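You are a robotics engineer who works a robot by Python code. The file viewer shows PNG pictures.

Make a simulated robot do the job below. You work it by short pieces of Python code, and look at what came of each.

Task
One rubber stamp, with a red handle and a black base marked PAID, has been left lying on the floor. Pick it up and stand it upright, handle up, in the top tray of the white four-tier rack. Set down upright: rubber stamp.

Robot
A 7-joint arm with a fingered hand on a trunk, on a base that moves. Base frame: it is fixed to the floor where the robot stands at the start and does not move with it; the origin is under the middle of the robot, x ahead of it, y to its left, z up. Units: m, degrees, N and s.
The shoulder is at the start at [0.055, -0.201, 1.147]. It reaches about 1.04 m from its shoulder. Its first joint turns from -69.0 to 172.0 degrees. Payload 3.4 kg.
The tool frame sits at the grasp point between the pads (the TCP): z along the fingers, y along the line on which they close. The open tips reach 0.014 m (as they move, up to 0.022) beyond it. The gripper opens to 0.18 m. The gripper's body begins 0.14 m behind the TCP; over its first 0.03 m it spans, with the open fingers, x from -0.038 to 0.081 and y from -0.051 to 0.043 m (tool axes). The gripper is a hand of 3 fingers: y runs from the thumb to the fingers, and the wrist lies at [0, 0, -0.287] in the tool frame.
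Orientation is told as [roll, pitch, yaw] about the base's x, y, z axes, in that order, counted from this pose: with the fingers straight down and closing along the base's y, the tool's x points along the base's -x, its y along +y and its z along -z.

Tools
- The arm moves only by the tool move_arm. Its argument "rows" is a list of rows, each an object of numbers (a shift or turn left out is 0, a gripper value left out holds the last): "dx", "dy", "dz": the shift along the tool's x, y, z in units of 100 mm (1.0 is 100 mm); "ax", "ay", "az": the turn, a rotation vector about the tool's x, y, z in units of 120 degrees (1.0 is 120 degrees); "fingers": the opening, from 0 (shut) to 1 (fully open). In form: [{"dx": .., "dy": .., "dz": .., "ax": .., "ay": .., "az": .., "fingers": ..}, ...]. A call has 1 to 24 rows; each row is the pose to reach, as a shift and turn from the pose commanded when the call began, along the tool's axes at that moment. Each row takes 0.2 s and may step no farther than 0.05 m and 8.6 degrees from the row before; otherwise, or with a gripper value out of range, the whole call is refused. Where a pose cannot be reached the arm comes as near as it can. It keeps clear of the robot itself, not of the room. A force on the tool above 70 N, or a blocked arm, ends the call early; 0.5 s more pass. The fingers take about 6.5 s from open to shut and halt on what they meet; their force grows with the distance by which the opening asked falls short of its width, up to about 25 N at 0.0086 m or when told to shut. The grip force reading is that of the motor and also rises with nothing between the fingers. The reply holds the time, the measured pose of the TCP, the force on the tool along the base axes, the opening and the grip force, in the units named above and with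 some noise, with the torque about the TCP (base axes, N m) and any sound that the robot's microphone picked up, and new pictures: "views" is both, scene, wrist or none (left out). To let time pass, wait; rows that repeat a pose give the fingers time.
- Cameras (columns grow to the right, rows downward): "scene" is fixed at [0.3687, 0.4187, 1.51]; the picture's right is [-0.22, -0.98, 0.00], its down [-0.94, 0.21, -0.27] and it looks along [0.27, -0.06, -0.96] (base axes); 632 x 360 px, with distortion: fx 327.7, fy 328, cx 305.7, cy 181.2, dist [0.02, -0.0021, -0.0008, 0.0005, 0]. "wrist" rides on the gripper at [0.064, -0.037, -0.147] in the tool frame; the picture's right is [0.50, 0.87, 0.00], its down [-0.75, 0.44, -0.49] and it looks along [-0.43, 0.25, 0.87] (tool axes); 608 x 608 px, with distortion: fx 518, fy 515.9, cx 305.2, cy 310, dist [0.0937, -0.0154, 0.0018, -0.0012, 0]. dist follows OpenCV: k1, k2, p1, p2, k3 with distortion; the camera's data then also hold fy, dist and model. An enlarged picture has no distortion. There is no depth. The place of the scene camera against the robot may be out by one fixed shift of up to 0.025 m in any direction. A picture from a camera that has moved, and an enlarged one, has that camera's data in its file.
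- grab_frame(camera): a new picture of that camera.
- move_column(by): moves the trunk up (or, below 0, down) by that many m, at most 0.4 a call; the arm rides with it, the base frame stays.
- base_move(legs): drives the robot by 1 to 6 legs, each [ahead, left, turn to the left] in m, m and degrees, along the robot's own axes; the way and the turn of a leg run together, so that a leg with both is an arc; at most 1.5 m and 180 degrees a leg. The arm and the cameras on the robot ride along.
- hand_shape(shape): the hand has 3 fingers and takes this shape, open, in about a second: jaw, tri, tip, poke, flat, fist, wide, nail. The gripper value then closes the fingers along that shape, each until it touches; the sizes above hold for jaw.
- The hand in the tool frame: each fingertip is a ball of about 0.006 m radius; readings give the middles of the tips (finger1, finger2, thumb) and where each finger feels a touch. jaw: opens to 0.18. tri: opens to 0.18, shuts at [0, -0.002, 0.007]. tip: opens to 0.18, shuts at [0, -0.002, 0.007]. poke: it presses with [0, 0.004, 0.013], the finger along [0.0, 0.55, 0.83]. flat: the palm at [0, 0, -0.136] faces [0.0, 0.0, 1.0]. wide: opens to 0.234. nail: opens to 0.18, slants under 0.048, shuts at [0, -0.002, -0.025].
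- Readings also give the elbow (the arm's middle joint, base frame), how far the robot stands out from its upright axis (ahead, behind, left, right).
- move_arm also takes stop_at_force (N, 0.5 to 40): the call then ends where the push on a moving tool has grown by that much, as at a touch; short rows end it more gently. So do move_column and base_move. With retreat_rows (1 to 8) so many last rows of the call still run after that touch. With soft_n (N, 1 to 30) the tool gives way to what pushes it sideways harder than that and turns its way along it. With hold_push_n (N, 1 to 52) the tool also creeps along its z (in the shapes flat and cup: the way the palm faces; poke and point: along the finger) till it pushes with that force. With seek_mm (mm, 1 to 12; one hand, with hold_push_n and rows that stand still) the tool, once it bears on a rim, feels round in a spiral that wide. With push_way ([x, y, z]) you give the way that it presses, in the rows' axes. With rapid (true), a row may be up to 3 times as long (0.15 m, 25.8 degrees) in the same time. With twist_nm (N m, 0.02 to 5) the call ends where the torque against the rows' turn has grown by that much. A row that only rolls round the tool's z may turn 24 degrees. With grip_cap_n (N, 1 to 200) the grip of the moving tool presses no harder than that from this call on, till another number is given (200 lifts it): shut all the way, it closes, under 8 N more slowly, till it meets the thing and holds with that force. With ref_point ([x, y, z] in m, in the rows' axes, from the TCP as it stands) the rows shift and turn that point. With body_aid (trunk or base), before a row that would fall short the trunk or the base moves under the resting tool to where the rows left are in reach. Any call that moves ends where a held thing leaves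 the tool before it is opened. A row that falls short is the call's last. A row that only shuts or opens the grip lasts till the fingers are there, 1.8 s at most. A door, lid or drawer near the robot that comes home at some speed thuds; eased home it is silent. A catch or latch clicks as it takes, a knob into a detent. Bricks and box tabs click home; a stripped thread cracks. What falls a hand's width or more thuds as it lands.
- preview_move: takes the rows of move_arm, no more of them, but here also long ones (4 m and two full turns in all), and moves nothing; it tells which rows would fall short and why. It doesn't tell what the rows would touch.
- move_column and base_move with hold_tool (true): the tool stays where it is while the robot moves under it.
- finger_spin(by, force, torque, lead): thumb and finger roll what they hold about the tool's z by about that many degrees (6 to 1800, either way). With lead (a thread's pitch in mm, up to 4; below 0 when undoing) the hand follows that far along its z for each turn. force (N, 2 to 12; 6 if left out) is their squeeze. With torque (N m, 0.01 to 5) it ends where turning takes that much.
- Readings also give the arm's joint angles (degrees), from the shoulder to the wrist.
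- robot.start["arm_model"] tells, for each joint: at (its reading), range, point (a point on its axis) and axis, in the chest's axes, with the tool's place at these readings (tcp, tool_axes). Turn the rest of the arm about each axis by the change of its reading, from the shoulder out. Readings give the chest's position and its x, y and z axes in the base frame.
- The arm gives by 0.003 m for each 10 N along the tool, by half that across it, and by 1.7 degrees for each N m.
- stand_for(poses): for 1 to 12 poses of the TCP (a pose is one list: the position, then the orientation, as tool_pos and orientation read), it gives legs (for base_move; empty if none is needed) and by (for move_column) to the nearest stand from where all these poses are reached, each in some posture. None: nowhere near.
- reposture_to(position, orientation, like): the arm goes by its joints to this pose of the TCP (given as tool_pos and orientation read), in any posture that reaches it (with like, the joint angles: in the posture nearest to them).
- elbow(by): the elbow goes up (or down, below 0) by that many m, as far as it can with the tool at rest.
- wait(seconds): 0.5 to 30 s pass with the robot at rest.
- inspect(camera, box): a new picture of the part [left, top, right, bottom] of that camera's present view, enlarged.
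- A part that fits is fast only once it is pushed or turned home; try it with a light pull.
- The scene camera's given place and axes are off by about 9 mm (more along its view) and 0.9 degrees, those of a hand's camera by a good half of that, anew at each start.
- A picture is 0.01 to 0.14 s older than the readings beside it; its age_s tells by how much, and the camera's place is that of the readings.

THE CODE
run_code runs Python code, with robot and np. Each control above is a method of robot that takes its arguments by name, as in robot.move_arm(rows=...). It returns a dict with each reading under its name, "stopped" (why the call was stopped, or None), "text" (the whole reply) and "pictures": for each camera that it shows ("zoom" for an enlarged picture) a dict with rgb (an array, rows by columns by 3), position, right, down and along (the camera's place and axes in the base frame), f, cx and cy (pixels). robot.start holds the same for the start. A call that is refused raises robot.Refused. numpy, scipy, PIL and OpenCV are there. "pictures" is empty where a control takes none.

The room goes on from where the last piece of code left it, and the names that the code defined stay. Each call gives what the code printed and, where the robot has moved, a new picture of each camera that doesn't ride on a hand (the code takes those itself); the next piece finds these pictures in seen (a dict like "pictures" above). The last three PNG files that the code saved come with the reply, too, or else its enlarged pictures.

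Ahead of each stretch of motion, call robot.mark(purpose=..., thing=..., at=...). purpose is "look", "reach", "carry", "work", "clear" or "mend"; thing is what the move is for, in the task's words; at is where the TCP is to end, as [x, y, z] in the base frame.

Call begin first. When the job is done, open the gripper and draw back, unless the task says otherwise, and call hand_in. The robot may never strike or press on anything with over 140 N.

Request:
begin()

```text
The code runs in /workdir/runs/start0.
clock: 0.0
tool_pos: [0.2485, 0.2637, 0.967]
orientation: [0.0, 0.2, 0.0]
wrist_force: [0.3, 0.3, 0.1]
moment: [0.01, 0.02, 0.0]
grip_width: 0.1801
grasp_force: 0.0
shape: jaw
fingertips: [[0.0835, 0.0478, 0.007], [-0.0829, 0.0479, 0.0068], [-0.0004, -0.0962, 0.0064]]
joint angles: [105.9, -18.0, -80.1, 92.0, -81.1, 96.7, -158.7]
elbow: [0.4065, -0.054, 1.2086]
trunk travel left (down, up): [-0.255, 0.287]
robot x, y, heading: [0.0011, -0.0018, -0.2]
stands out: [0.481, 0.288, 0.332, 0.275]
chest position: [0.0391, -0.0007, 1.1496]
chest axes: [[0.9927, 0.0, -0.1206], [0.0, 1.0, 0.0002], [0.1206, -0.0002, 0.9927]]
at 0 s; pictures: scene
```

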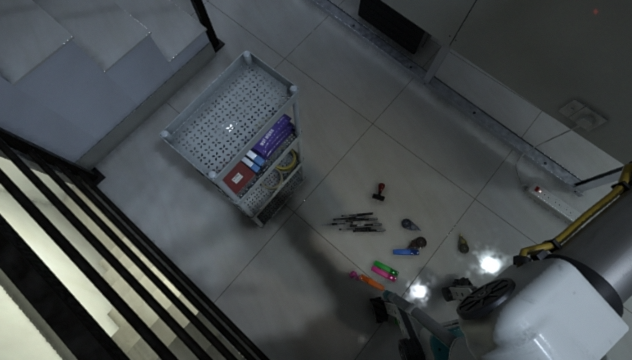

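```python
import json
from PIL import Image
s=robot.start
for k,v in s.items():
    if k not in('pictures','text'): print(k,v)
p=s['pictures']['scene']
print({k:v for k,v in p.items() if k!='rgb'})
def save(p,name,scale=1,gain=1):
    im=Image.fromarray(np.clip(p['rgb'].astype(float)*gain,0,255).astype(np.uint8))
    if scale!=1: im=im.resize((int(im.width*scale),int(im.height*scale)),Image.LANCZOS)
    im.save(name)
z1=robot.inspect(camera='scene',box=[350,165,410,215])['pictures']['zoom']
z2=robot.inspect(camera='scene',box=[150,40,330,240])['pictures']['zoom']
print({k:v for k,v in z1.items() if k!='rgb'},z1['rgb'].shape)
print({k:v for k,v in z2.items() if k!='rgb'},z2['rgb'].shape)
w=robot.grab_frame(camera='wrist')['pictures']['wrist']
print({k:v for k,v in w.items() if k!='rgb'})
save(z1,'z1.png',gain=1.6);save(z2,'z2.png',gain=1.6);save(w,'w.png')
```

```text
stopped None
clock 0.0
tool_pos [0.2485, 0.2637, 0.967]
orientation [0.0, 0.2, 0.0]
wrist_force [0.3, 0.3, 0.1]
moment [0.01, 0.02, 0.0]
grip_width 0.1801
grasp_force 0.0
shape jaw
fingertips [[0.0835, 0.0478, 0.007], [-0.0829, 0.0479, 0.0068], [-0.0004, -0.0962, 0.0064]]
joint angles [105.9, -18.0, -80.1, 92.0, -81.1, 96.7, -158.7]
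elbow [0.4065, -0.054, 1.2086]
trunk travel left (down, up) [-0.255, 0.287]
robot x, y, heading [0.0011, -0.0018, -0.2]
stands out [0.481, 0.288, 0.332, 0.275]
chest position [0.0391, -0.0007, 1.1496]
chest axes [[0.9927, 0.0, -0.1206], [0.0, 1.0, 0.0002], [0.1206, -0.0002, 0.9927]]
arm_model {'at': [105.9, -18.04, -80.08, 92.0, -81.09, 96.71, -158.7], 'range': [[-66.0, 170.0], [-23.0, 147.0], [-147.0, 147.0], [2.0, 144.0], [-164.0, 164.0], [-115.0, 115.0], [-172.0, 172.0]], 'point': [[0.0162, -0.1259, 0.0003], [0.0162, -0.2008, 0.0003], [0.1217, -0.165, 0.0307], [0.3569, -0.0515, 0.1042], [0.3435, 0.0646, 0.1209], [0.1921, 0.264, 0.1306], [0.1988, 0.264, 0.0761]], 'axis': [[0.0, -1.0, 0.0002], [0.2771, -0.0002, -0.9609], [0.9136, 0.3097, 0.2634], [-0.2217, -0.1636, 0.9613], [-0.3725, 0.9253, 0.0716], [-0.9246, -0.3635, -0.114], [0.1225, -0.0002, -0.9925]], 'slides': [False, False, False, False, False, False, False], 'tcp': [0.2273, 0.2639, -0.1544], 'tool_axes': [[-0.9925, -0.0002, -0.1225], [-0.0002, 1.0, -0.0002], [0.1225, -0.0002, -0.9925]]}
{'position': array([0.3687, 0.4187, 1.51  ]), 'right': array([-0.2213, -0.9752,  0.    ]), 'down': array([-0.9384,  0.213 , -0.2721]), 'along': array([ 0.2654, -0.0602, -0.9623]), 'f': 327.7, 'cx': 305.7, 'cy': 181.2, 'fy': 328.0, 'dist': array([ 0.02  , -0.0021, -0.0008,  0.0005,  0.    ]), 'model': 'radial', 'age_s': 0.107}
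{'position': array([0.3687, 0.4187, 1.51  ]), 'right': array([-0.2213, -0.9752,  0.    ]), 'down': array([-0.9384,  0.213 , -0.2721]), 'along': array([ 0.2654, -0.0602, -0.9623]), 'f': 2347.6, 'cx': -215.4, 'cy': 115.5, 'age_s': 0.107} (357, 632, 3)
{'position': array([0.3687, 0.4187, 1.51  ]), 'right': array([-0.2213, -0.9752,  0.    ]), 'down': array([-0.9384,  0.213 , -0.2721]), 'along': array([ 0.2654, -0.0602, -0.9623]), 'f': 588.4, 'cx': 433.3, 'cy': 252.0, 'age_s': 0.107} (357, 632, 3)
{'position': array([0.1853, 0.2258, 1.1141]), 'right': array([-0.5007,  0.8656,  0.0016]), 'down': array([0.7544, 0.4355, 0.4912]), 'along': array([ 0.4245,  0.2471, -0.871 ]), 'f': 518.0, 'cx': 305.2, 'cy': 310.0, 'fy': 515.9, 'dist': array([ 0.0937, -0.0154,  0.0018, -0.0012,  0.    ]), 'model': 'radial', 'age_s': 0.114}
at 0 s; pictures: z1.png, z2.png, w.png
```

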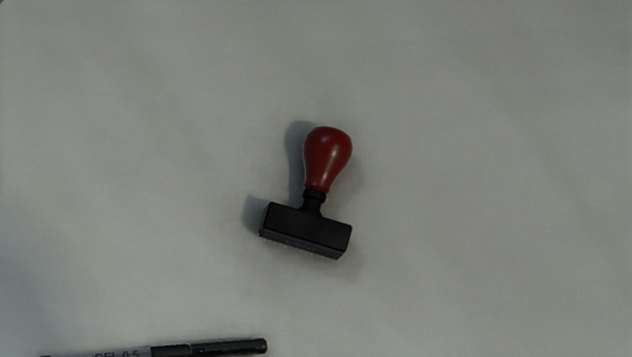

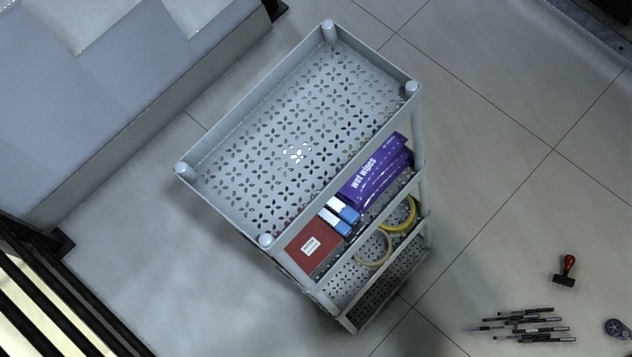

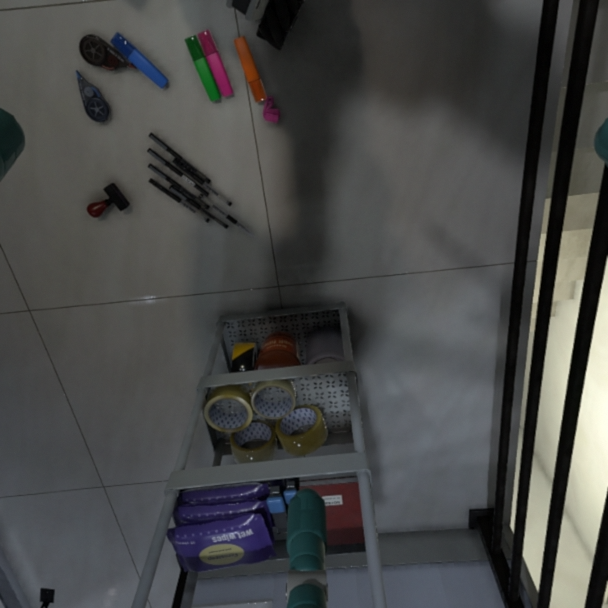

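```python
import cv2
from scipy.spatial.transform import Rotation as Rot
def ray(p,u,v):
    K=np.array([[p['f'],0,p['cx']],[0,p.get('fy',p['f']),p['cy']],[0,0,1]])
    d=np.array(p.get('dist',np.zeros(5)),float)
    x,y=cv2.undistortPoints(np.array([[[u,v]]],float),K,d)[0,0]
    r=x*np.array(p['right'])+y*np.array(p['down'])+np.array(p['along'])
    return np.array(p['position']),r/np.linalg.norm(r)
def onz(p,u,v,z=0):
    o,r=ray(p,u,v); return o+r*(z-o[2])/r[2]
def proj(p,X):
    X=np.atleast_2d(X)-np.array(p['position'])
    C=np.stack([X@np.array(p['right']),X@np.array(p['down']),X@np.array(p['along'])],1)
    K=np.array([[p['f'],0,p['cx']],[0,p.get('fy',p['f']),p['cy']],[0,0,1]])
    d=np.array(p.get('dist',np.zeros(5)),float)
    return cv2.projectPoints(C,np.zeros(3),np.zeros(3),K,d)[0][:,0]
def tri(*rs):
    A=np.zeros((3,3));b=np.zeros(3)
    for o,r in rs:
        M=np.eye(3)-np.outer(r,r);A+=M;b+=M@o
    X=np.linalg.solve(A,b)
    return X,[float(np.linalg.norm(np.cross(X-o,r))) for o,r in rs]
np.set_printoptions(precision=4,suppress=True)
sc0=p; w0=w
zw=robot.inspect(camera='wrist',box=[60,150,160,250])['pictures']['zoom']
save(zw,'zw.png',gain=1.8)
for n,(u,v) in dict(top=(332,127),ball=(328,150),neck=(314,197),bl=(269,202),br=(352,226),bl2=(260,231),br2=(345,254)).items():
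    print(n,onz(z1,u,v,0.015))
save(sc0,'s.png',scale=2,gain=1.6)
save(w0,'w.png',scale=2,gain=1.8)
```

```text
top [ 0.6933 -0.0259  0.015 ]
ball [ 0.6787 -0.0188  0.015 ]
neck [ 0.6501 -0.0009  0.015 ]
bl [0.6534 0.0288 0.015 ]
br [ 0.6259 -0.0196  0.015 ]
bl2 [0.636  0.0399 0.015 ]
br2 [ 0.6089 -0.0098  0.015 ]
at 0 s; pictures: zw.png, s.png, w.png
```

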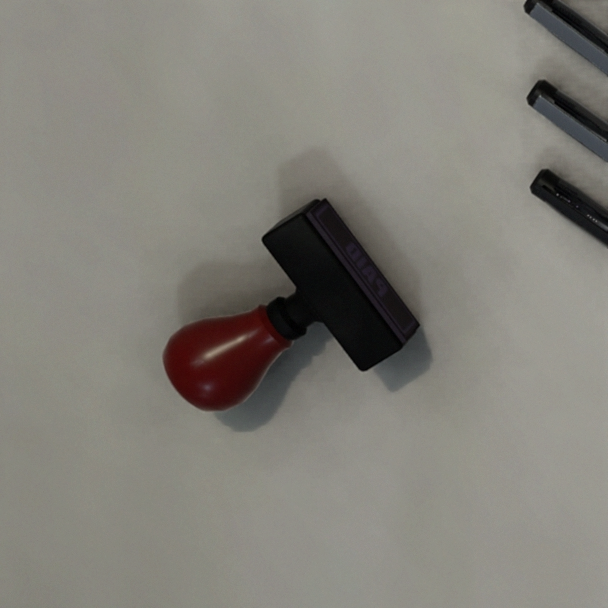

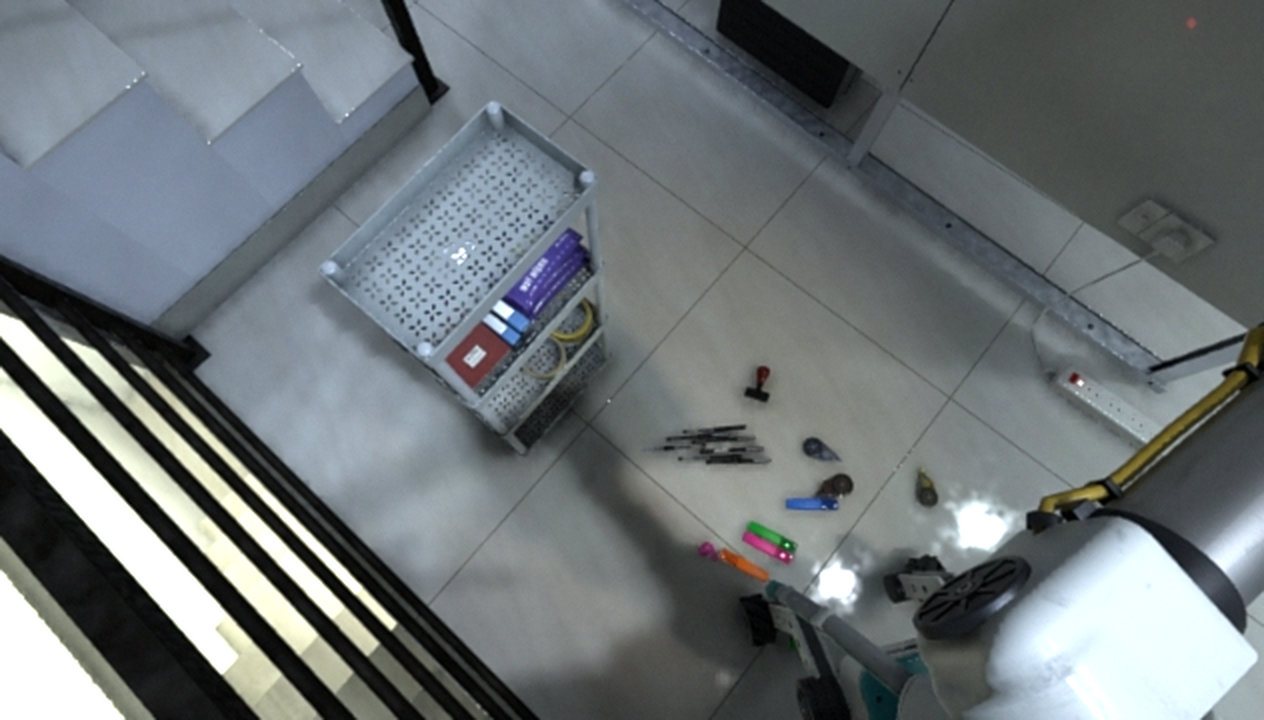

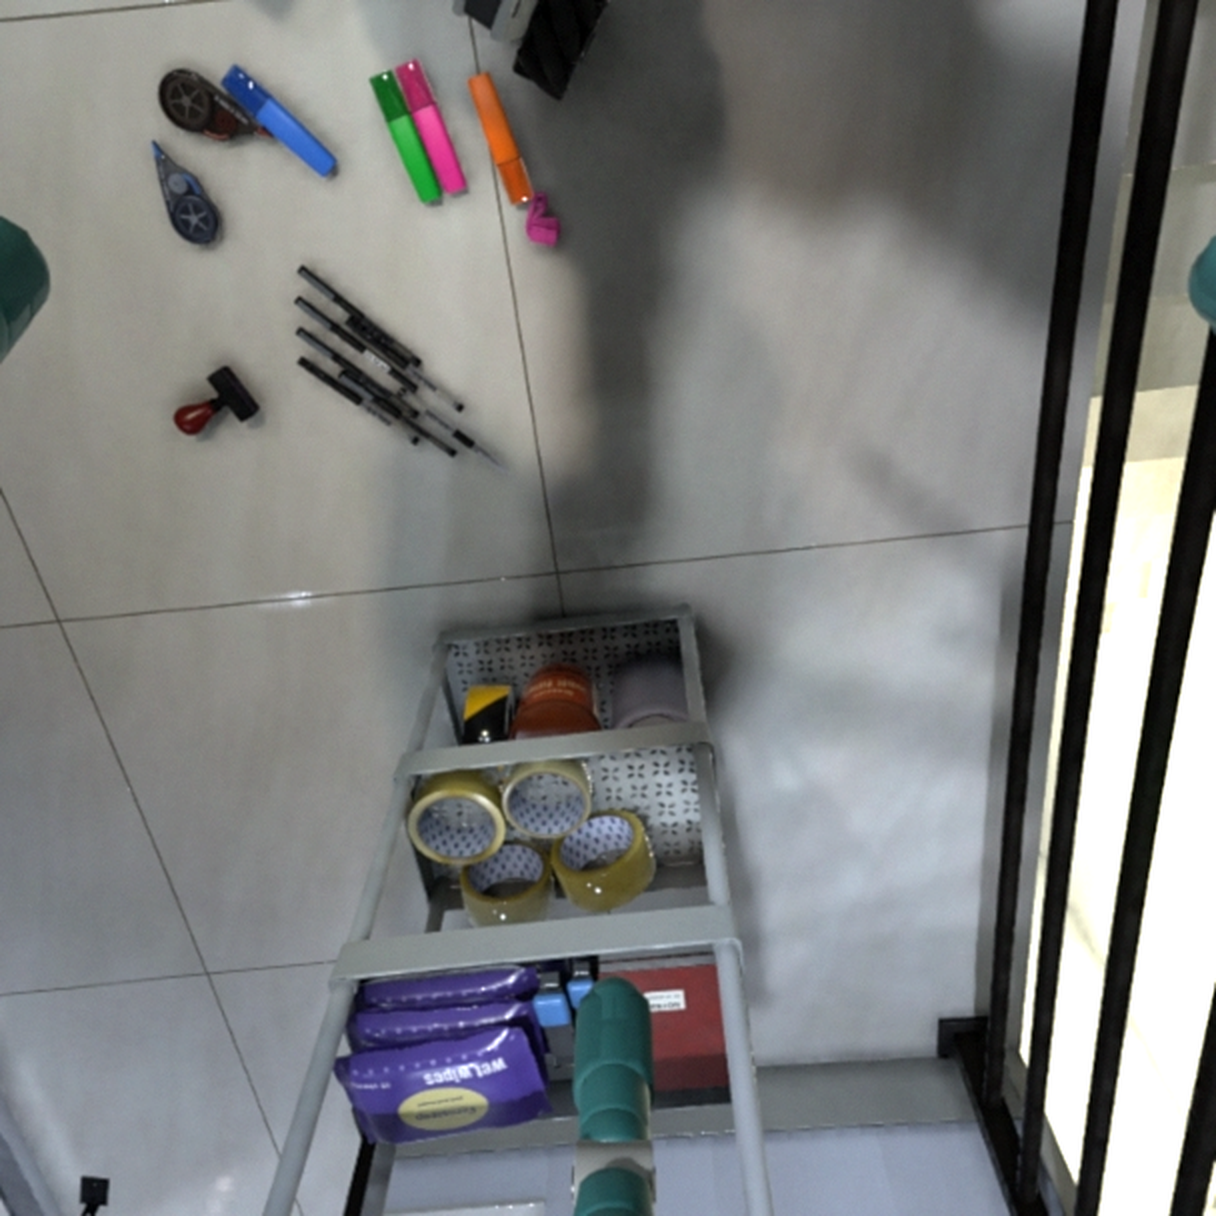

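```python
print({k:v for k,v in zw.items() if k!='rgb'})
print('ball',tri(ray(z1,328,149),ray(zw,208,366)))
print('neck',tri(ray(z1,314,197),ray(zw,287,317)))
for n,(u,v) in dict(top=(172,390),ball=(208,366),neck=(287,317)).items(): print(n,onz(zw,u,v,0.014))
for n,(u,v) in dict(a=(262,238),b=(362,371),c=(403,345),d=(305,213)).items(): print(n,onz(zw,u,v,0.024))
for n,(u,v) in dict(a=(327,199),b=(420,324)).items(): print(n,onz(zw,u,v,0.0))
# tile crossings
print('x1',onz(sc0,745/2,247/2),onz(w0,60/2,621/2), tri(ray(sc0,745/2,247/2),ray(w0,60/2,621/2)))
print('x2',onz(sc0,588/2,424/2),onz(w0,558/2,572/2), tri(ray(sc0,588/2,424/2),ray(w0,558/2,572/2)))
print('x3',onz(sc0,569/2,117/2),onz(w0,207/2,973/2), tri(ray(sc0,569/2,117/2),ray(w0,207/2,973/2)))
print('rack feet',onz(sc0,523/2,453/2),onz(w0,686/2,610/2),onz(sc0,607/2,362/2),onz(w0,443/2,640/2))
for n,(u,v) in dict(pens1=(300,360),pens2=(300,268),pens3=(500,465),pens4=(463,408),tape=(195,220),tape2=(185,100),blue=(330,170),blue2=(232,70),green=(430,200),green2=(380,75),orange=(480,78),pink=(545,235),wheel=(558,97),wheel2=(515,68)).items(): print(n,onz(w0,u/2,v/2))
for n,(u,v) in dict(ytape=(927,490),strip=(1060,378),deskleg=(853,165),deskleg2=(1155,380),rail=(195,355),rail2=(520,720),stair=(437,92),wheelR=(915,580),wheelL=(760,620)).items(): print(n,onz(sc0,u/2,v/2))
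for z in (0.7,0.75,0.8,0.85,0.9):
    print(z,[onz(z2,u,v,z)[:2] for u,v in[(328,24),(412,87),(265,240),(181,167)]])
```

```text
{'position': array([0.1853, 0.2258, 1.1141]), 'right': array([-0.5007,  0.8656,  0.0016]), 'down': array([0.7544, 0.4355, 0.4912]), 'along': array([ 0.4245,  0.2471, -0.871 ]), 'f': 3175.3, 'cx': 1477.4, 'cy': 970.9, 'age_s': 0.114}
ball (array([0.6328, 0.0503, 0.224 ]), [0.008199772421763066, 0.008199772421763124])
neck (array([0.6078, 0.0652, 0.2228]), [0.007970676164958156, 0.007970676164958107])
top [0.7486 0.0102 0.014 ]
ball [0.7335 0.0185 0.014 ]
neck [0.702  0.0368 0.014 ]
a [0.6745 0.0213 0.024 ]
b [0.7029 0.0684 0.024 ]
c [0.6865 0.0776 0.024 ]
d [0.6586 0.0313 0.024 ]
a [0.6603 0.032  0.    ]
b [0.687  0.0769 0.    ]
x1 [ 1.0045 -0.07    0.    ] [ 1.0598 -0.0311  0.    ] (array([ 0.9244, -0.0005,  0.18  ]), [0.011062411819198786, 0.01106241181919866])
x2 [0.6518 0.4105 0.    ] [0.7022 0.454  0.    ] (array([0.6145, 0.4131, 0.1918]), [0.002038775497542875, 0.0020387754975429075])
x3 [1.4728 0.2843 0.    ] [1.5483 0.3261 0.    ] (array([1.345 , 0.3053, 0.1699]), [0.006381831127447243, 0.006381831127447161])
rack feet [0.6189 0.5708 0.    ] [0.6696 0.6152 0.    ] [0.7885 0.3343 0.    ] [0.8572 0.3758 0.    ]
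pens1 [0.6166 0.0946 0.    ]
pens2 [0.5278 0.0605 0.    ]
pens3 [0.6153 0.3318 0.    ]
pens4 [0.5764 0.2666 0.    ]
tape [ 0.5378 -0.0436  0.    ]
tape2 [ 0.4408 -0.0838  0.    ]
blue [0.4271 0.0527 0.    ]
blue2 [ 0.3948 -0.0548  0.    ]
green [0.402  0.1469 0.    ]
green2 [0.3281 0.0628 0.    ]
orange [0.2828 0.1437 0.    ]
pink [0.3729 0.2602 0.    ]
wheel [0.2594 0.2138 0.    ]
wheel2 [0.2591 0.1682 0.    ]
ytape [ 0.3355 -0.3042  0.    ]
strip [ 0.5136 -0.6975  0.    ]
deskleg [ 1.1658 -0.4066  0.    ]
deskleg2 [ 0.4605 -0.9087  0.    ]
rail [1.0223 1.289  0.    ]
rail2 [0.0788 0.6783 0.    ]
stair [1.6266 0.6154 0.    ]
wheelR [ 0.1591 -0.211   0.    ]
wheelL [0.1541 0.1403 0.    ]
0.7 [array([1.0008, 0.4487]), array([0.8592, 0.3413]), array([0.6632, 0.6002]), array([0.8038, 0.7058])]
0.75 [array([0.9617, 0.4469]), array([0.829 , 0.3461]), array([0.645, 0.589]), array([0.777 , 0.6881])]
0.8 [array([0.9227, 0.445 ]), array([0.7987, 0.3509]), array([0.6268, 0.5778]), array([0.7501, 0.6704])]
0.85 [array([0.8837, 0.4432]), array([0.7684, 0.3557]), array([0.6086, 0.5666]), array([0.7233, 0.6527])]
0.9 [array([0.8447, 0.4413]), array([0.7381, 0.3604]), array([0.5905, 0.5554]), array([0.6964, 0.6349])]
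at 0 s; pictures: none, as the robot has not moved
```

```python
R0=np.diag([-1.,1,-1])
def ori2R(o): return Rot.from_euler('xyz',o,degrees=True).as_matrix()@R0
def R2ori(R): return Rot.from_matrix(R@R0.T).as_euler('xyz',degrees=True)
ball=np.array([0.73,0.018,0.02]); ax=np.array([np.cos(np.radians(-30)),np.sin(np.radians(-30)),0])
up=np.array([0,0,1.])
def graspR(tilt,spin,ax=ax):
    t=np.radians(tilt)
    z=-up*np.cos(t)-ax*np.sin(t)
    y=ax*np.cos(t)-up*np.sin(t)   # two fingers on handle-top side for spin 0
    x=np.cross(y,z)
    return np.stack([x,y,z],1)@Rot.from_euler('z',spin,degrees=True).as_matrix()
for tilt in(-30,-15,0,15,30,45):
  for spin in (0,180):
    R=graspR(tilt,spin)
    r=robot.stand_for(poses=[list(ball)+list(R2ori(R))])
    print(tilt,spin,R2ori(R),r['text'] if r else r)
zh=robot.inspect(camera='scene',box=[350,240,560,360])['pictures']['zoom']
save(zh,'zh.png',scale=2,gain=1.8)
```

```text
-30 0 [  30.    0. -120.] legs: [[0.225, 0.225, 0.0], [0.0, 0.0, 15.0]]
by: -0.2
-30 180 [-30.   0.  60.] legs: [[0.225, 0.225, 0.0], [0.0, 0.0, 15.0]]
by: -0.2
-15 0 [  15.    0. -120.] legs: [[0.45, 0.15, 0.0]]
by: -0.2
-15 180 [-15.   0.  60.] legs: [[0.375, 0.075, 0.0], [0.0, 0.0, 15.0]]
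by: -0.2
0 0 [   0.    0. -120.] legs: [[0.45, 0.15, 0.0]]
by: -0.2
0 180 [ 0.  0. 60.] legs: [[0.45, 0.075, 0.0]]
by: -0.2
15 0 [ -15.    0. -120.] legs: [[0.45, 0.15, 0.0]]
by: -0.2
15 180 [15.  0. 60.] legs: [[0.45, 0.075, 0.0]]
by: -0.2
30 0 [ -30.    0. -120.] legs: [[0.45, 0.15, 0.0]]
by: -0.2
30 180 [30.  0. 60.] legs: [[0.45, 0.0, 0.0], [0.0, 0.0, 15.0]]
by: -0.2
45 0 [ -45.    0. -120.] legs: None
by: None
45 180 [45.  0. 60.] legs: None
by: None
at 0 s; pictures: scene, zh.png
```

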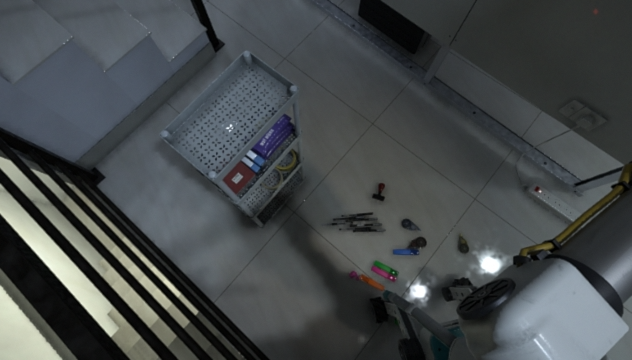

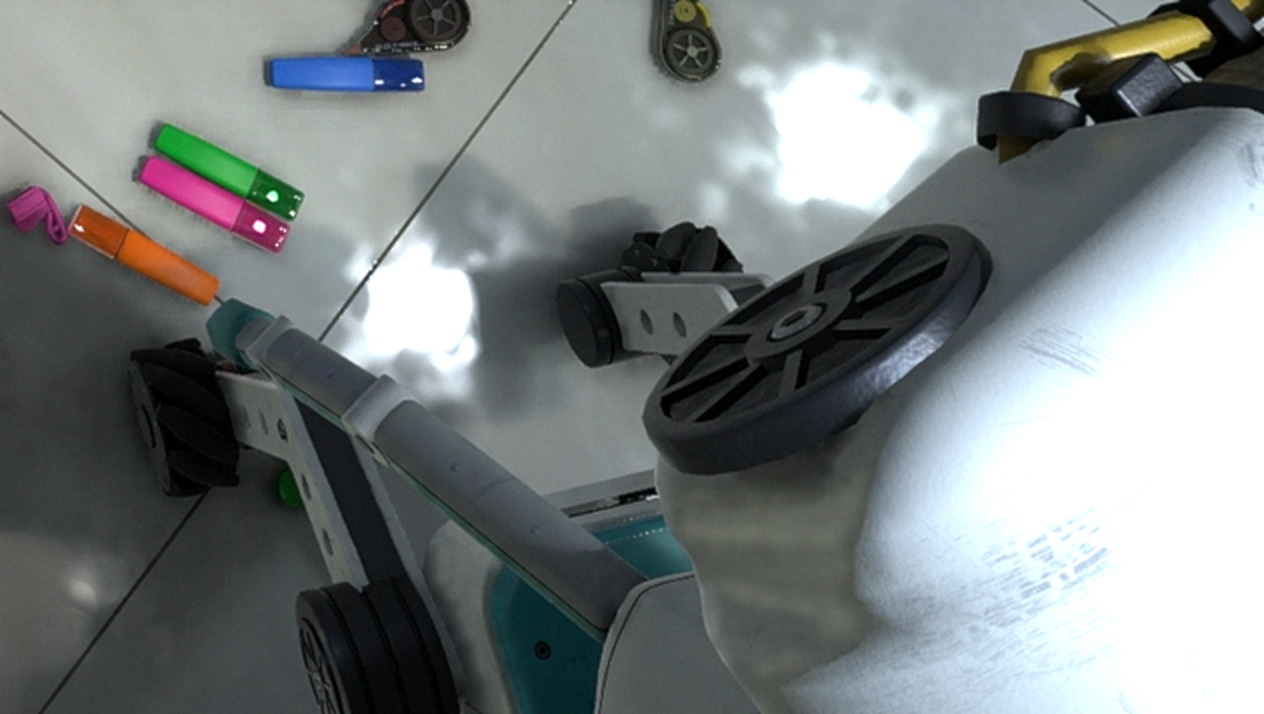

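```python
import time
t=time.time()
R=graspR(0,180)
for y in (-0.7,-0.6,-0.5,-0.4,-0.2,0.0,0.1):
    row=[]
    for x in (0.1,0.2,0.3,0.35,0.4,0.45,0.5,0.55,0.6):
        r=robot.stand_for(poses=[[x,y,0.02]+list(R2ori(R))])
        row.append((x,r['by'] if r['legs']==[] else '-'))
    print(y,row,time.time()-t)
    if time.time()-t>100: break
print(r.keys())
```

```text
-0.7 [(0.1, '-'), (0.2, '-'), (0.3, '-'), (0.35, '-'), (0.4, '-'), (0.45, '-'), (0.5, '-'), (0.55, '-'), (0.6, '-')] 3.9553964138031006
-0.6 [(0.1, '-'), (0.2, '-'), (0.3, '-'), (0.35, '-'), (0.4, '-'), (0.45, '-'), (0.5, '-'), (0.55, '-'), (0.6, '-')] 6.982010841369629
-0.5 [(0.1, '-'), (0.2, '-'), (0.3, '-'), (0.35, '-'), (0.4, '-'), (0.45, '-'), (0.5, '-'), (0.55, '-'), (0.6, '-')] 10.465193510055542
-0.4 [(0.1, '-'), (0.2, '-'), (0.3, '-'), (0.35, '-'), (0.4, '-'), (0.45, '-'), (0.5, '-'), (0.55, '-'), (0.6, '-')] 13.48170256614685
-0.2 [(0.1, '-'), (0.2, '-'), (0.3, -0.2), (0.35, '-'), (0.4, '-'), (0.45, '-'), (0.5, '-'), (0.55, '-'), (0.6, '-')] 18.910813331604004
0.0 [(0.1, '-'), (0.2, '-'), (0.3, '-'), (0.35, '-'), (0.4, '-'), (0.45, '-'), (0.5, '-'), (0.55, '-'), (0.6, '-')] 23.977357864379883
0.1 [(0.1, '-'), (0.2, '-'), (0.3, '-'), (0.35, '-'), (0.4, '-'), (0.45, '-'), (0.5, '-'), (0.55, '-'), (0.6, '-')] 28.950560092926025
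dict_keys(['stopped', 'text', 'legs', 'by', 'pictures'])
at 0 s; pictures: scene
```

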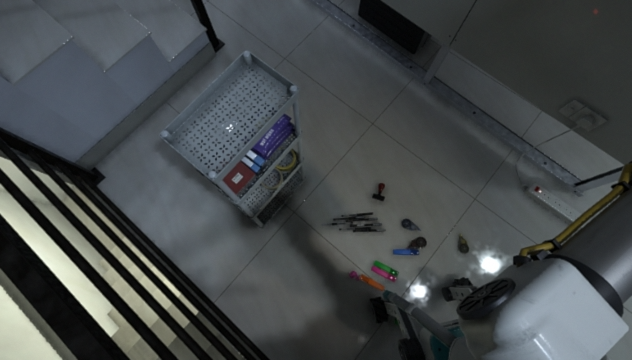

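```python
def ortho(p,xr=(-0.4,1.7),yr=(-1.1,1.3),res=0.002,z=0,off=(0,0),gain=1.8,grid=0.1):
    xs=np.arange(xr[1],xr[0],-res); ys=np.arange(yr[1],yr[0],-res)
    X,Y=np.meshgrid(xs,ys,indexing='ij')
    P=np.stack([X-off[0],Y-off[1],np.full_like(X,z)],-1)-np.array(p['position'])
    a=P@np.array(p['along']); x=P@np.array(p['right'])/a; y=P@np.array(p['down'])/a
    k1,k2,p1,p2,k3=p.get('dist',np.zeros(5)); r2=x*x+y*y
    f=1+k1*r2+k2*r2*r2
    xd=x*f+2*p1*x*y+p2*(r2+2*x*x); yd=y*f+p1*(r2+2*y*y)+2*p2*x*y
    u=xd*p['f']+p['cx']; v=yd*p.get('fy',p['f'])+p['cy']
    u[(a<=0)|(r2>2)]=-10
    im=cv2.remap(p['rgb'],u.astype(np.float32),v.astype(np.float32),cv2.INTER_CUBIC)
    im=np.clip(im*gain,0,255).astype(np.uint8)
    px=lambda x,y:(int(round((yr[1]-y)/res)),int(round((xr[1]-x)/res)))
    ov=im.copy()
    if grid:
      for gx in np.arange(np.ceil(xr[0]/grid)*grid,xr[1],grid):
        cv2.line(ov,px(gx,yr[0]),px(gx,yr[1]),(255,255,0),1); cv2.putText(im,'%.2f'%gx,(2,px(gx,0)[1]),0,0.4,(255,80,80),1)
      for gy in np.arange(np.ceil(yr[0]/grid)*grid,yr[1],grid):
        cv2.line(ov,px(xr[0],gy),px(xr[1],gy),(255,255,0),1); cv2.putText(im,'%.2f'%gy,(px(0,gy)[0]-14,12),0,0.4,(255,80,80),1)
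    im=cv2.addWeighted(im,0.8,ov,0.2,0)
    return im,px
im,px=ortho(sc0,off=(0.052,0.04)); Image.fromarray(im).save('o1.png')
im,px=ortho(w0); Image.fromarray(im).save('o2.png')
zz=robot.inspect(camera='wrist',box=[200,0,340,140])['pictures']['zoom']; save(zz,'zz.png',gain=2.5)
```

```text
at 0 s; pictures: o1.png, o2.png, zz.png
```

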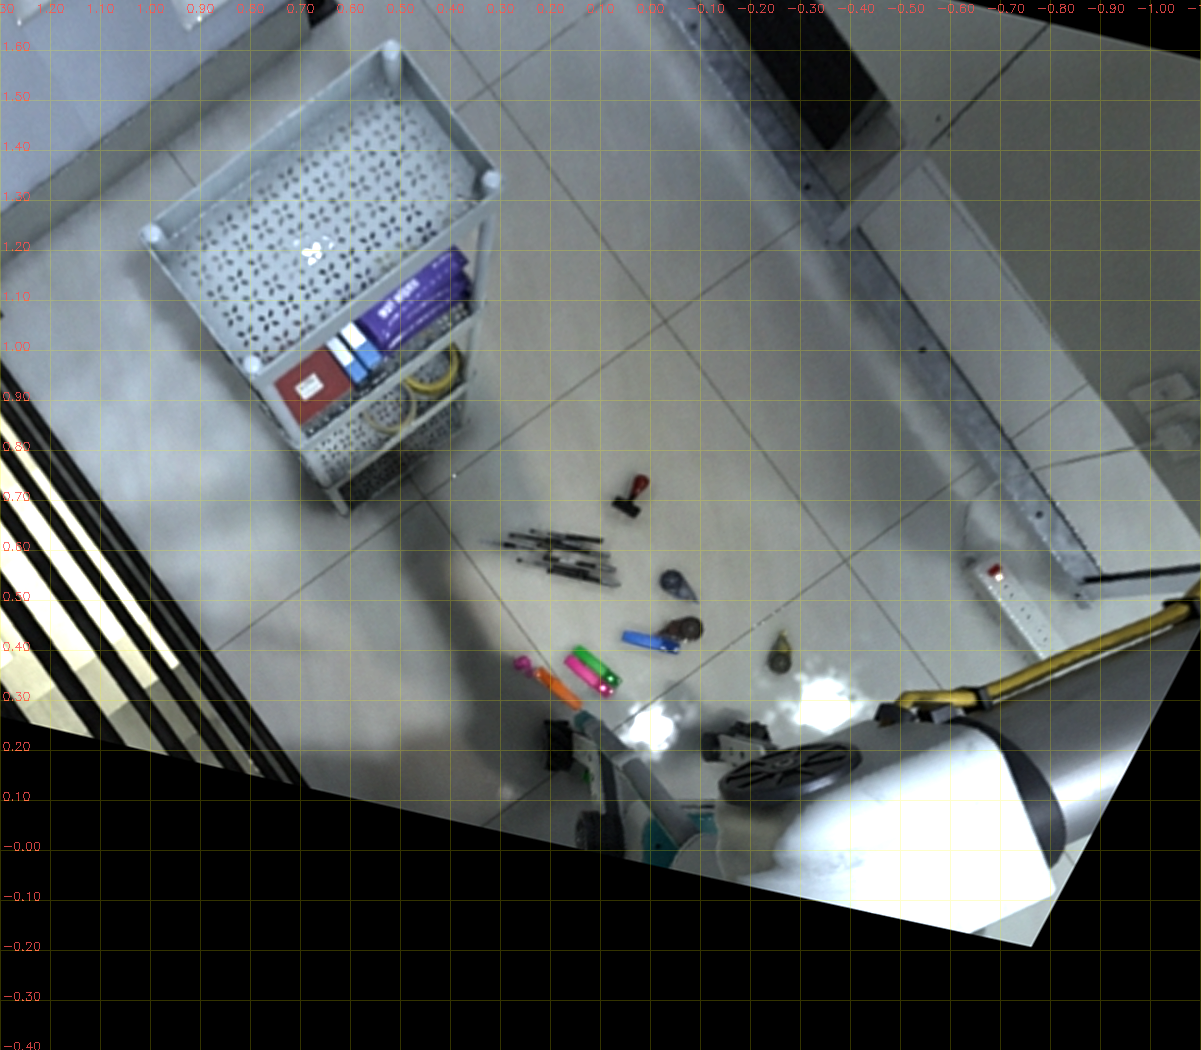

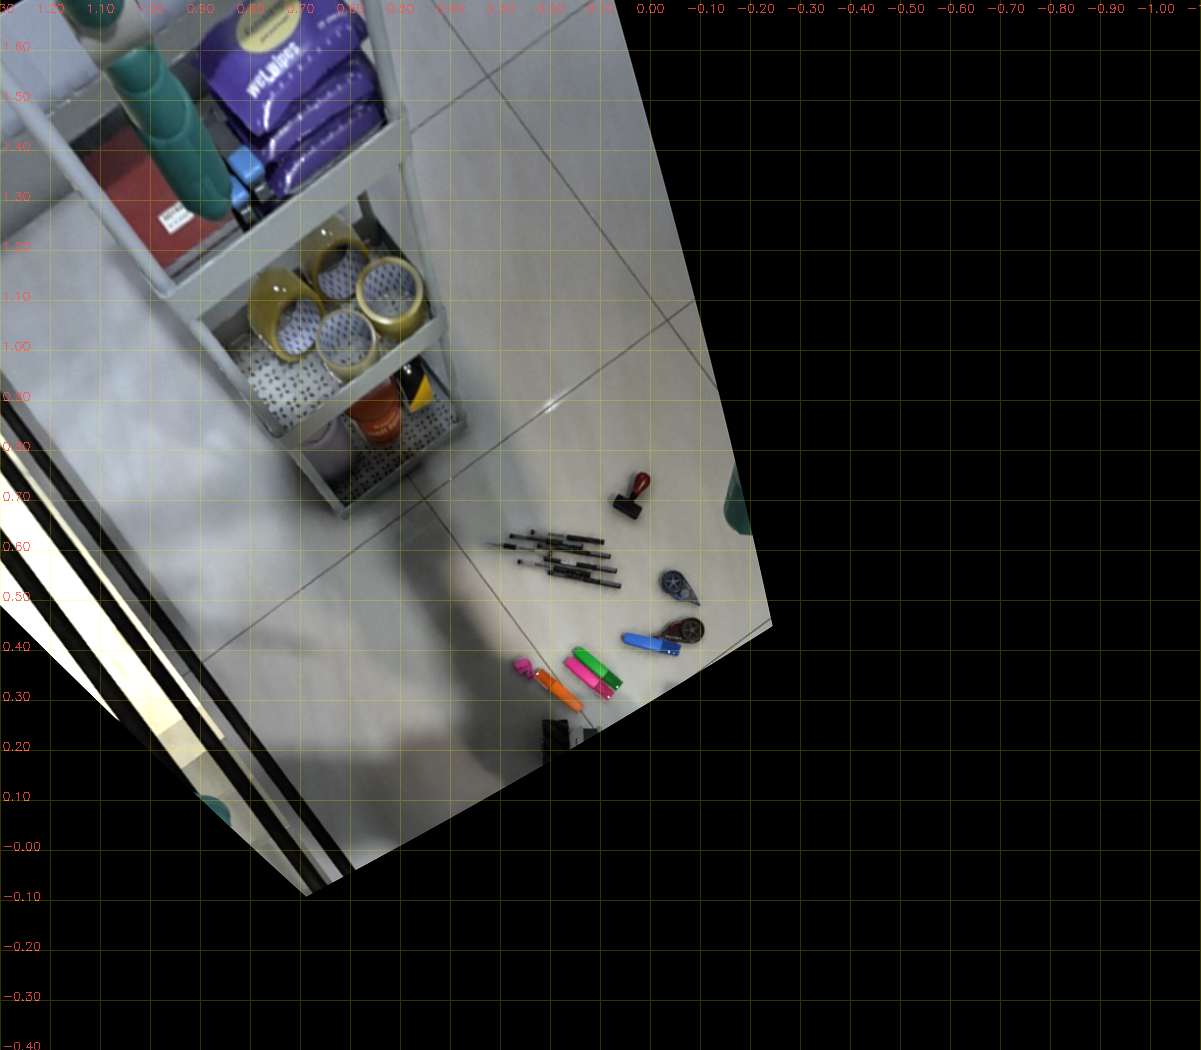

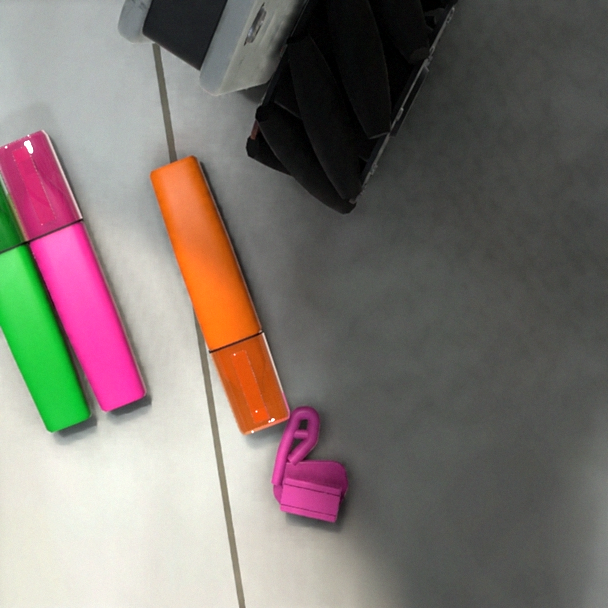

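```python
cur=dict(robot.start)
def row_to(P,R,P0=None,Rc=None,**kw):
    P0=np.array(cur['tool_pos']) if P0 is None else P0
    Rc=ori2R(cur['orientation']) if Rc is None else Rc
    d=Rc.T@(np.array(P)-P0)*10; a=Rot.from_matrix(Rc.T@R).as_rotvec(degrees=True)/120
    return dict(dx=float(d[0]),dy=float(d[1]),dz=float(d[2]),ax=float(a[0]),ay=float(a[1]),az=float(a[2]),**kw)
t=time.time()
for P in ([0.4,-0.2,0.02],[0.45,-0.2,0.02],[0.5,-0.2,0.02],[0.55,-0.2,0.02],[0.6,-0.2,0.02],[0.1,-0.55,0.02],[0.1,-0.65,0.02],[0.73,0.02,0.02]):
    r=robot.preview_move(rows=[row_to(P,R0)])
    print(P,r['text'],time.time()-t)
print(r.keys())
```

```text
[0.4, -0.2, 0.02] would fall short: row 1 (row 1: joint 3, 7 at its end (1 is at the shoulder); short by 0.377 m and 1.0 degrees; the last pose is in reach with the trunk moved by -0.2 m; with body_aid the robot looks for a place from which the rows are in reach)
fingertips at the last pose, as now bent (base frame): [[0.32, -0.152, 0.014], [0.486, -0.152, 0.014], [0.403, -0.296, 0.014]] 0.9843406677246094
[0.45, -0.2, 0.02] would fall short: row 1 (row 1: joint 3, 7 at its end (1 is at the shoulder); short by 0.463 m and 0.0 degrees; the last pose is in reach with the trunk moved by -0.2 m; with body_aid the robot looks for a place from which the rows are in reach)
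fingertips at the last pose, as now bent (base frame): [[0.37, -0.152, 0.014], [0.536, -0.152, 0.015], [0.453, -0.296, 0.014]] 1.7780940532684326
[0.5, -0.2, 0.02] would fall short: row 1 (row 1: joint 3, 7 at its end (1 is at the shoulder); short by 0.531 m and 0.0 degrees; the last pose is in reach with the trunk moved by -0.25 m; with body_aid the robot looks for a place from which the rows are in reach)
fingertips at the last pose, as now bent (base frame): [[0.42, -0.152, 0.014], [0.586, -0.152, 0.015], [0.503, -0.296, 0.015]] 2.658196449279785
[0.55, -0.2, 0.02] would fall short: row 1 (row 1: joint 7 at its end (1 is at the shoulder); short by 0.634 m and 0.0 degrees; the last pose is in reach with the trunk moved by -0.25 m; with body_aid the robot looks for a place from which the rows are in reach)
fingertips at the last pose, as now bent (base frame): [[0.47, -0.152, 0.014], [0.636, -0.152, 0.015], [0.553, -0.296, 0.015]] 3.5822110176086426
[0.6, -0.2, 0.02] would fall short: row 1 (row 1: joint 7 at its end (1 is at the shoulder); short by 0.726 m and 0.0 degrees; the last pose is in reach with the trunk moved by -0.25 m; with body_aid the robot looks for a place from which the rows are in reach)
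fingertips at the last pose, as now bent (base frame): [[0.52, -0.152, 0.015], [0.686, -0.152, 0.015], [0.603, -0.296, 0.015]] 4.548318386077881
[0.1, -0.55, 0.02] would fall short: row 1 (row 1: joint 5 at its end (1 is at the shoulder); short by 0.179 m and 0.0 degrees; the last pose is in reach with the trunk moved by -0.25 m; with body_aid the robot looks for a place from which the rows are in reach)
fingertips at the last pose, as now bent (base frame): [[0.02, -0.502, 0.013], [0.186, -0.502, 0.014], [0.103, -0.646, 0.013]] 6.371708154678345
[0.1, -0.65, 0.02] would fall short: row 1 (row 1: joint 5 at its end (1 is at the shoulder); short by 0.222 m and 0.0 degrees; the last pose is in reach with the trunk moved by -0.25 m; with body_aid the robot looks for a place from which the rows are in reach)
fingertips at the last pose, as now bent (base frame): [[0.02, -0.602, 0.013], [0.186, -0.602, 0.014], [0.103, -0.746, 0.013]] 8.525192737579346
[0.73, 0.02, 0.02] would fall short: row 1 (row 1: joint 7 at its end (1 is at the shoulder); short by 0.818 m and 1.0 degrees; no clear posture reaches the last pose from here; with body_aid the robot looks for a place from which the rows are in reach)
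fingertips at the last pose, as now bent (base frame): [[0.65, 0.068, 0.015], [0.816, 0.068, 0.016], [0.733, -0.076, 0.015]] 10.579601526260376
dict_keys(['stopped', 'text', 'would fall short', 'fingertips at the last pose, as now bent (base frame)', 'pictures'])
at 0 s; pictures: scene
```

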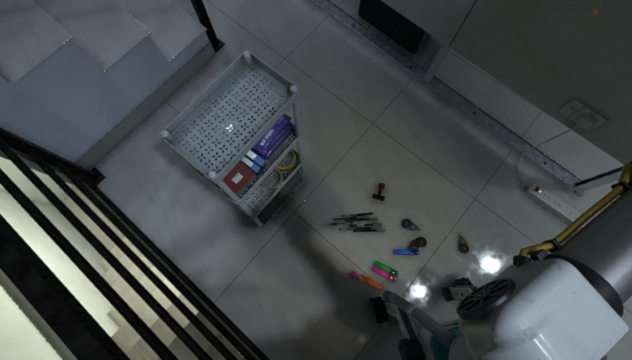

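```python
def reachable(P,R):
    r=robot.preview_move(rows=[row_to(P,R)])
    tx=r['text']
    return ('in reach with the trunk moved' in tx or 'would fall short: none' in tx or 'another posture' in tx) and 'base' not in tx.split('fingertips')[0].replace('body_aid',''),tx
t=time.time()
pts=[]
for z in (0.02,0.15):
  for a in (-90,-45,0,30,60):
    lo,hi=0.35,0.75
    d=np.array([np.cos(np.radians(a)),np.sin(np.radians(a)),0])
    for i in range(6):
        m=(lo+hi)/2
        ok,tx=reachable(np.array([0.15,-0.2,z])+m*d,R0)
        if ok: lo=m
        else: hi=m
    P=np.array([0.15,-0.2,z])+lo*d; pts.append(P)
    print(a,P,round(time.time()-t),tx[:260])
pts=np.array(pts)
```

```text
-90 [ 0.15   -0.6812  0.02  ] 15 would fall short: row 1 (row 1: joint 5 at its end (1 is at the shoulder); short by 0.242 m and 0.0 degrees; the last pose is in reach with the trunk moved by -0.25 m; with body_aid the robot looks for a place from which the rows are in reach)
fingertips at th
-45 [ 0.508 -0.558  0.02 ] 25 would fall short: row 1 (row 1: joint 3, 7 at its end (1 is at the shoulder); short by 0.677 m and 1.0 degrees; the last pose is in reach with the trunk moved by -0.25 m; with body_aid the robot looks for a place from which the rows are in reach)
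fingertips at
0 [ 0.6625 -0.2     0.02  ] 32 would fall short: row 1 (row 1: joint 7 at its end (1 is at the shoulder); short by 0.812 m and 0.0 degrees; no clear posture reaches the last pose from here; with body_aid the robot looks for a place from which the rows are in reach)
fingertips at the last po
30 [0.5884 0.0531 0.02  ] 38 would fall short: row 1 (row 1: joint 7 at its end (1 is at the shoulder); short by 0.702 m and 0.0 degrees; the last pose is in reach with the trunk moved by -0.25 m; with body_aid the robot looks for a place from which the rows are in reach)
fingertips at th
60 [0.3906 0.2168 0.02  ] 46 would fall short: row 1 (row 1: joint 2, 7 at its end (1 is at the shoulder); short by 0.512 m and 0.0 degrees; the last pose is in reach with the trunk moved by -0.25 m; with body_aid the robot looks for a place from which the rows are in reach)
fingertips at
-90 [ 0.15   -0.8063  0.15  ] 56 would fall short: row 1 (row 1: joint 3, 7 at its end (1 is at the shoulder); short by 0.695 m and 0.0 degrees; the last pose is in reach with the trunk moved by -0.25 m; with body_aid the robot looks for a place from which the rows are in reach)
fingertips at
-45 [ 0.5919 -0.6419  0.15  ] 64 would fall short: row 1 (row 1: joint 7 at its end (1 is at the shoulder); short by 0.879 m and 0.0 degrees; no clear posture reaches the last pose from here; it does with the base 0.212 m ahead and -0.212 to the left and the trunk moved by -0.15; with body_ai
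0 [ 0.7875 -0.2     0.15  ] 69 would fall short: row 1 (row 1: joint 7 at its end (1 is at the shoulder); short by 0.855 m and 0.0 degrees; no clear posture reaches the last pose from here; it does with the base 0.3 m ahead and 0.0 to the left and the trunk moved by -0.15; with body_aid the
30 [0.6967 0.1156 0.15  ] 74 would fall short: row 1 (row 1: joint 7 at its end (1 is at the shoulder); short by 0.723 m and 0.0 degrees; the last pose is in reach with the trunk moved by -0.25 m; with body_aid the robot looks for a place from which the rows are in reach)
fingertips at th
60 [0.4375 0.298  0.15  ] 80 would fall short: row 1 (row 1: joint 2, 7 at its end (1 is at the shoulder); short by 0.511 m and 0.0 degrees; no clear posture reaches the last pose from here; it does with the base 0.0 m ahead and 0.3 to the left and the trunk moved by -0.15; with body_aid
at 0 s; pictures: scene
```

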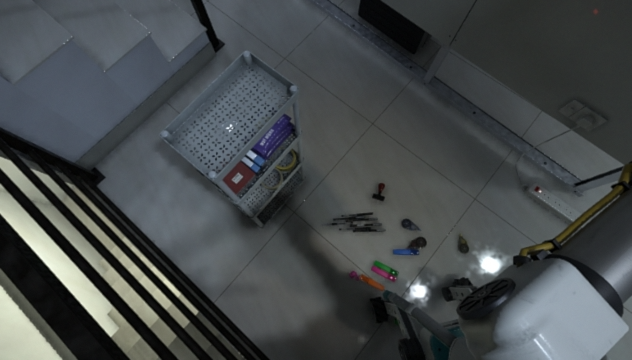

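```python
a=robot.inspect(camera='scene',box=[362,285,452,360])['pictures']['zoom']; save(a,'a.png',scale=2,gain=2.5)
b=robot.inspect(camera='scene',box=[430,265,500,320])['pictures']['zoom']; save(b,'b.png',scale=2,gain=2.2)
c=robot.inspect(camera='scene',box=[420,60,632,270])['pictures']['zoom']; save(c,'c.png',scale=2,gain=2)
```

```text
at 0 s; pictures: a.png, b.png, c.png
```

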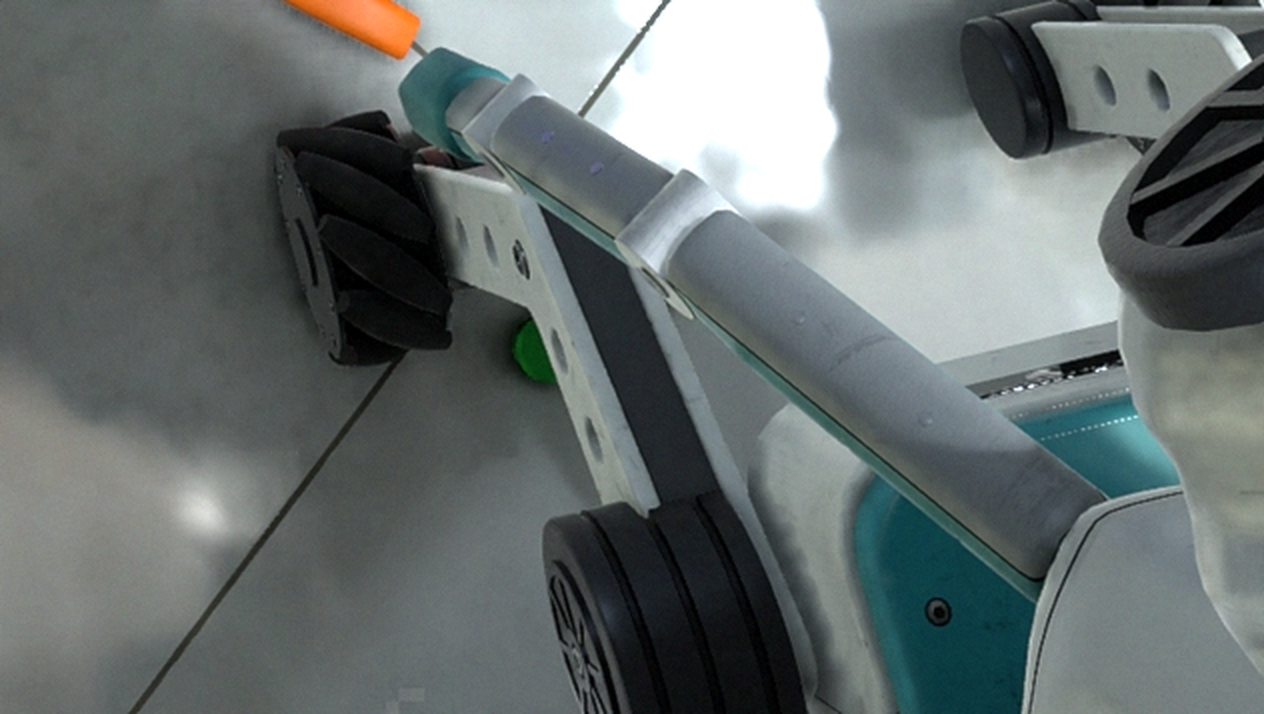

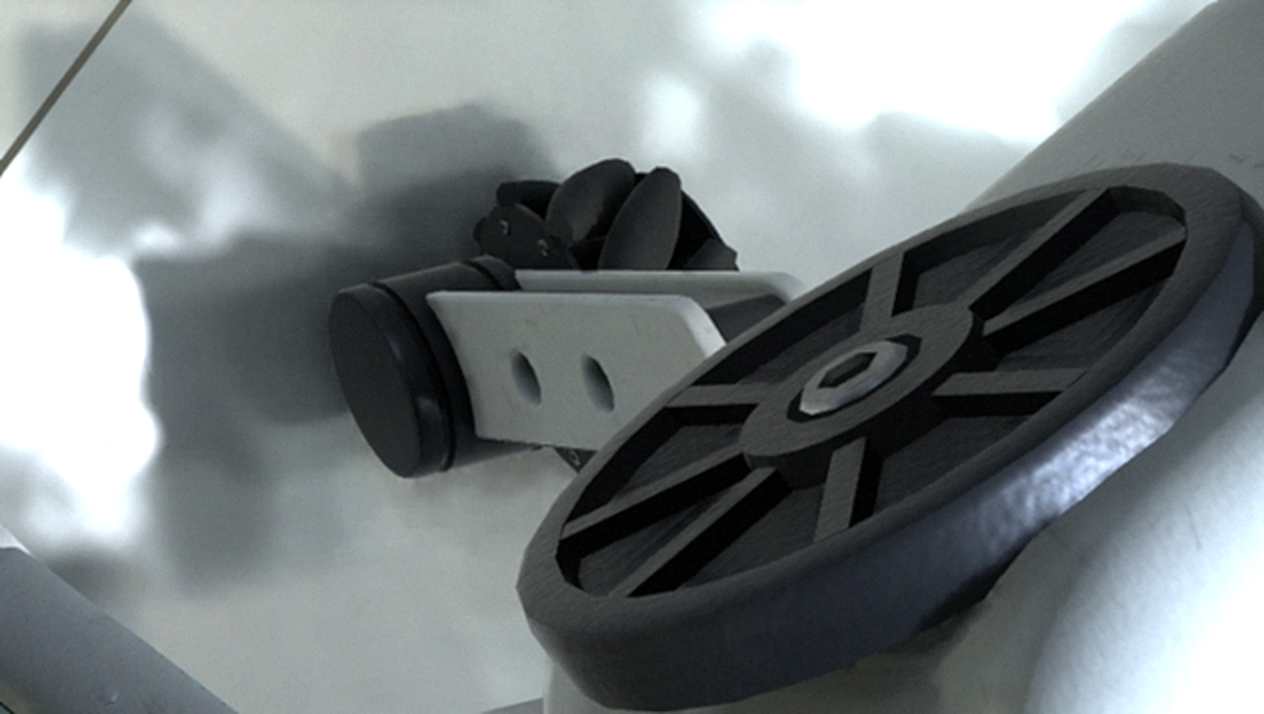

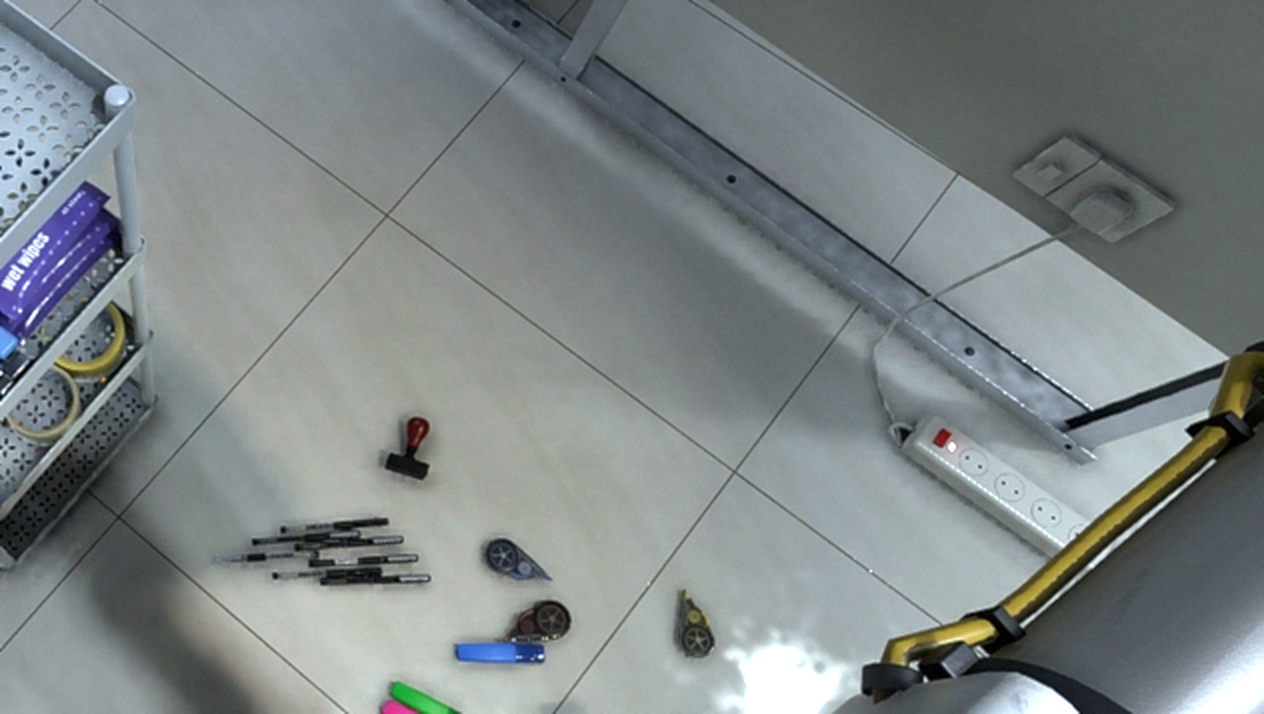

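```python
def gam(p,name,scale=1,g=0.55,gain=1.2):
    im=Image.fromarray(np.clip((p['rgb']/255.)**g*255*gain,0,255).astype(np.uint8))
    if scale!=1: im=im.resize((int(im.width*scale),int(im.height*scale)),Image.LANCZOS)
    im.save(name)
a=robot.inspect(camera='wrist',box=[230,0,290,60])['pictures']['zoom']; gam(a,'a.png')
zs=robot.inspect(camera='wrist',box=[80,172,138,230])['pictures']['zoom']; gam(zs,'b.png',scale=1.5)
zr=robot.inspect(camera='scene',box=[155,45,305,190])['pictures']['zoom']; gam(zr,'c.png',scale=2,g=0.7)
```

```text
at 0 s; pictures: a.png, b.png, c.png
```

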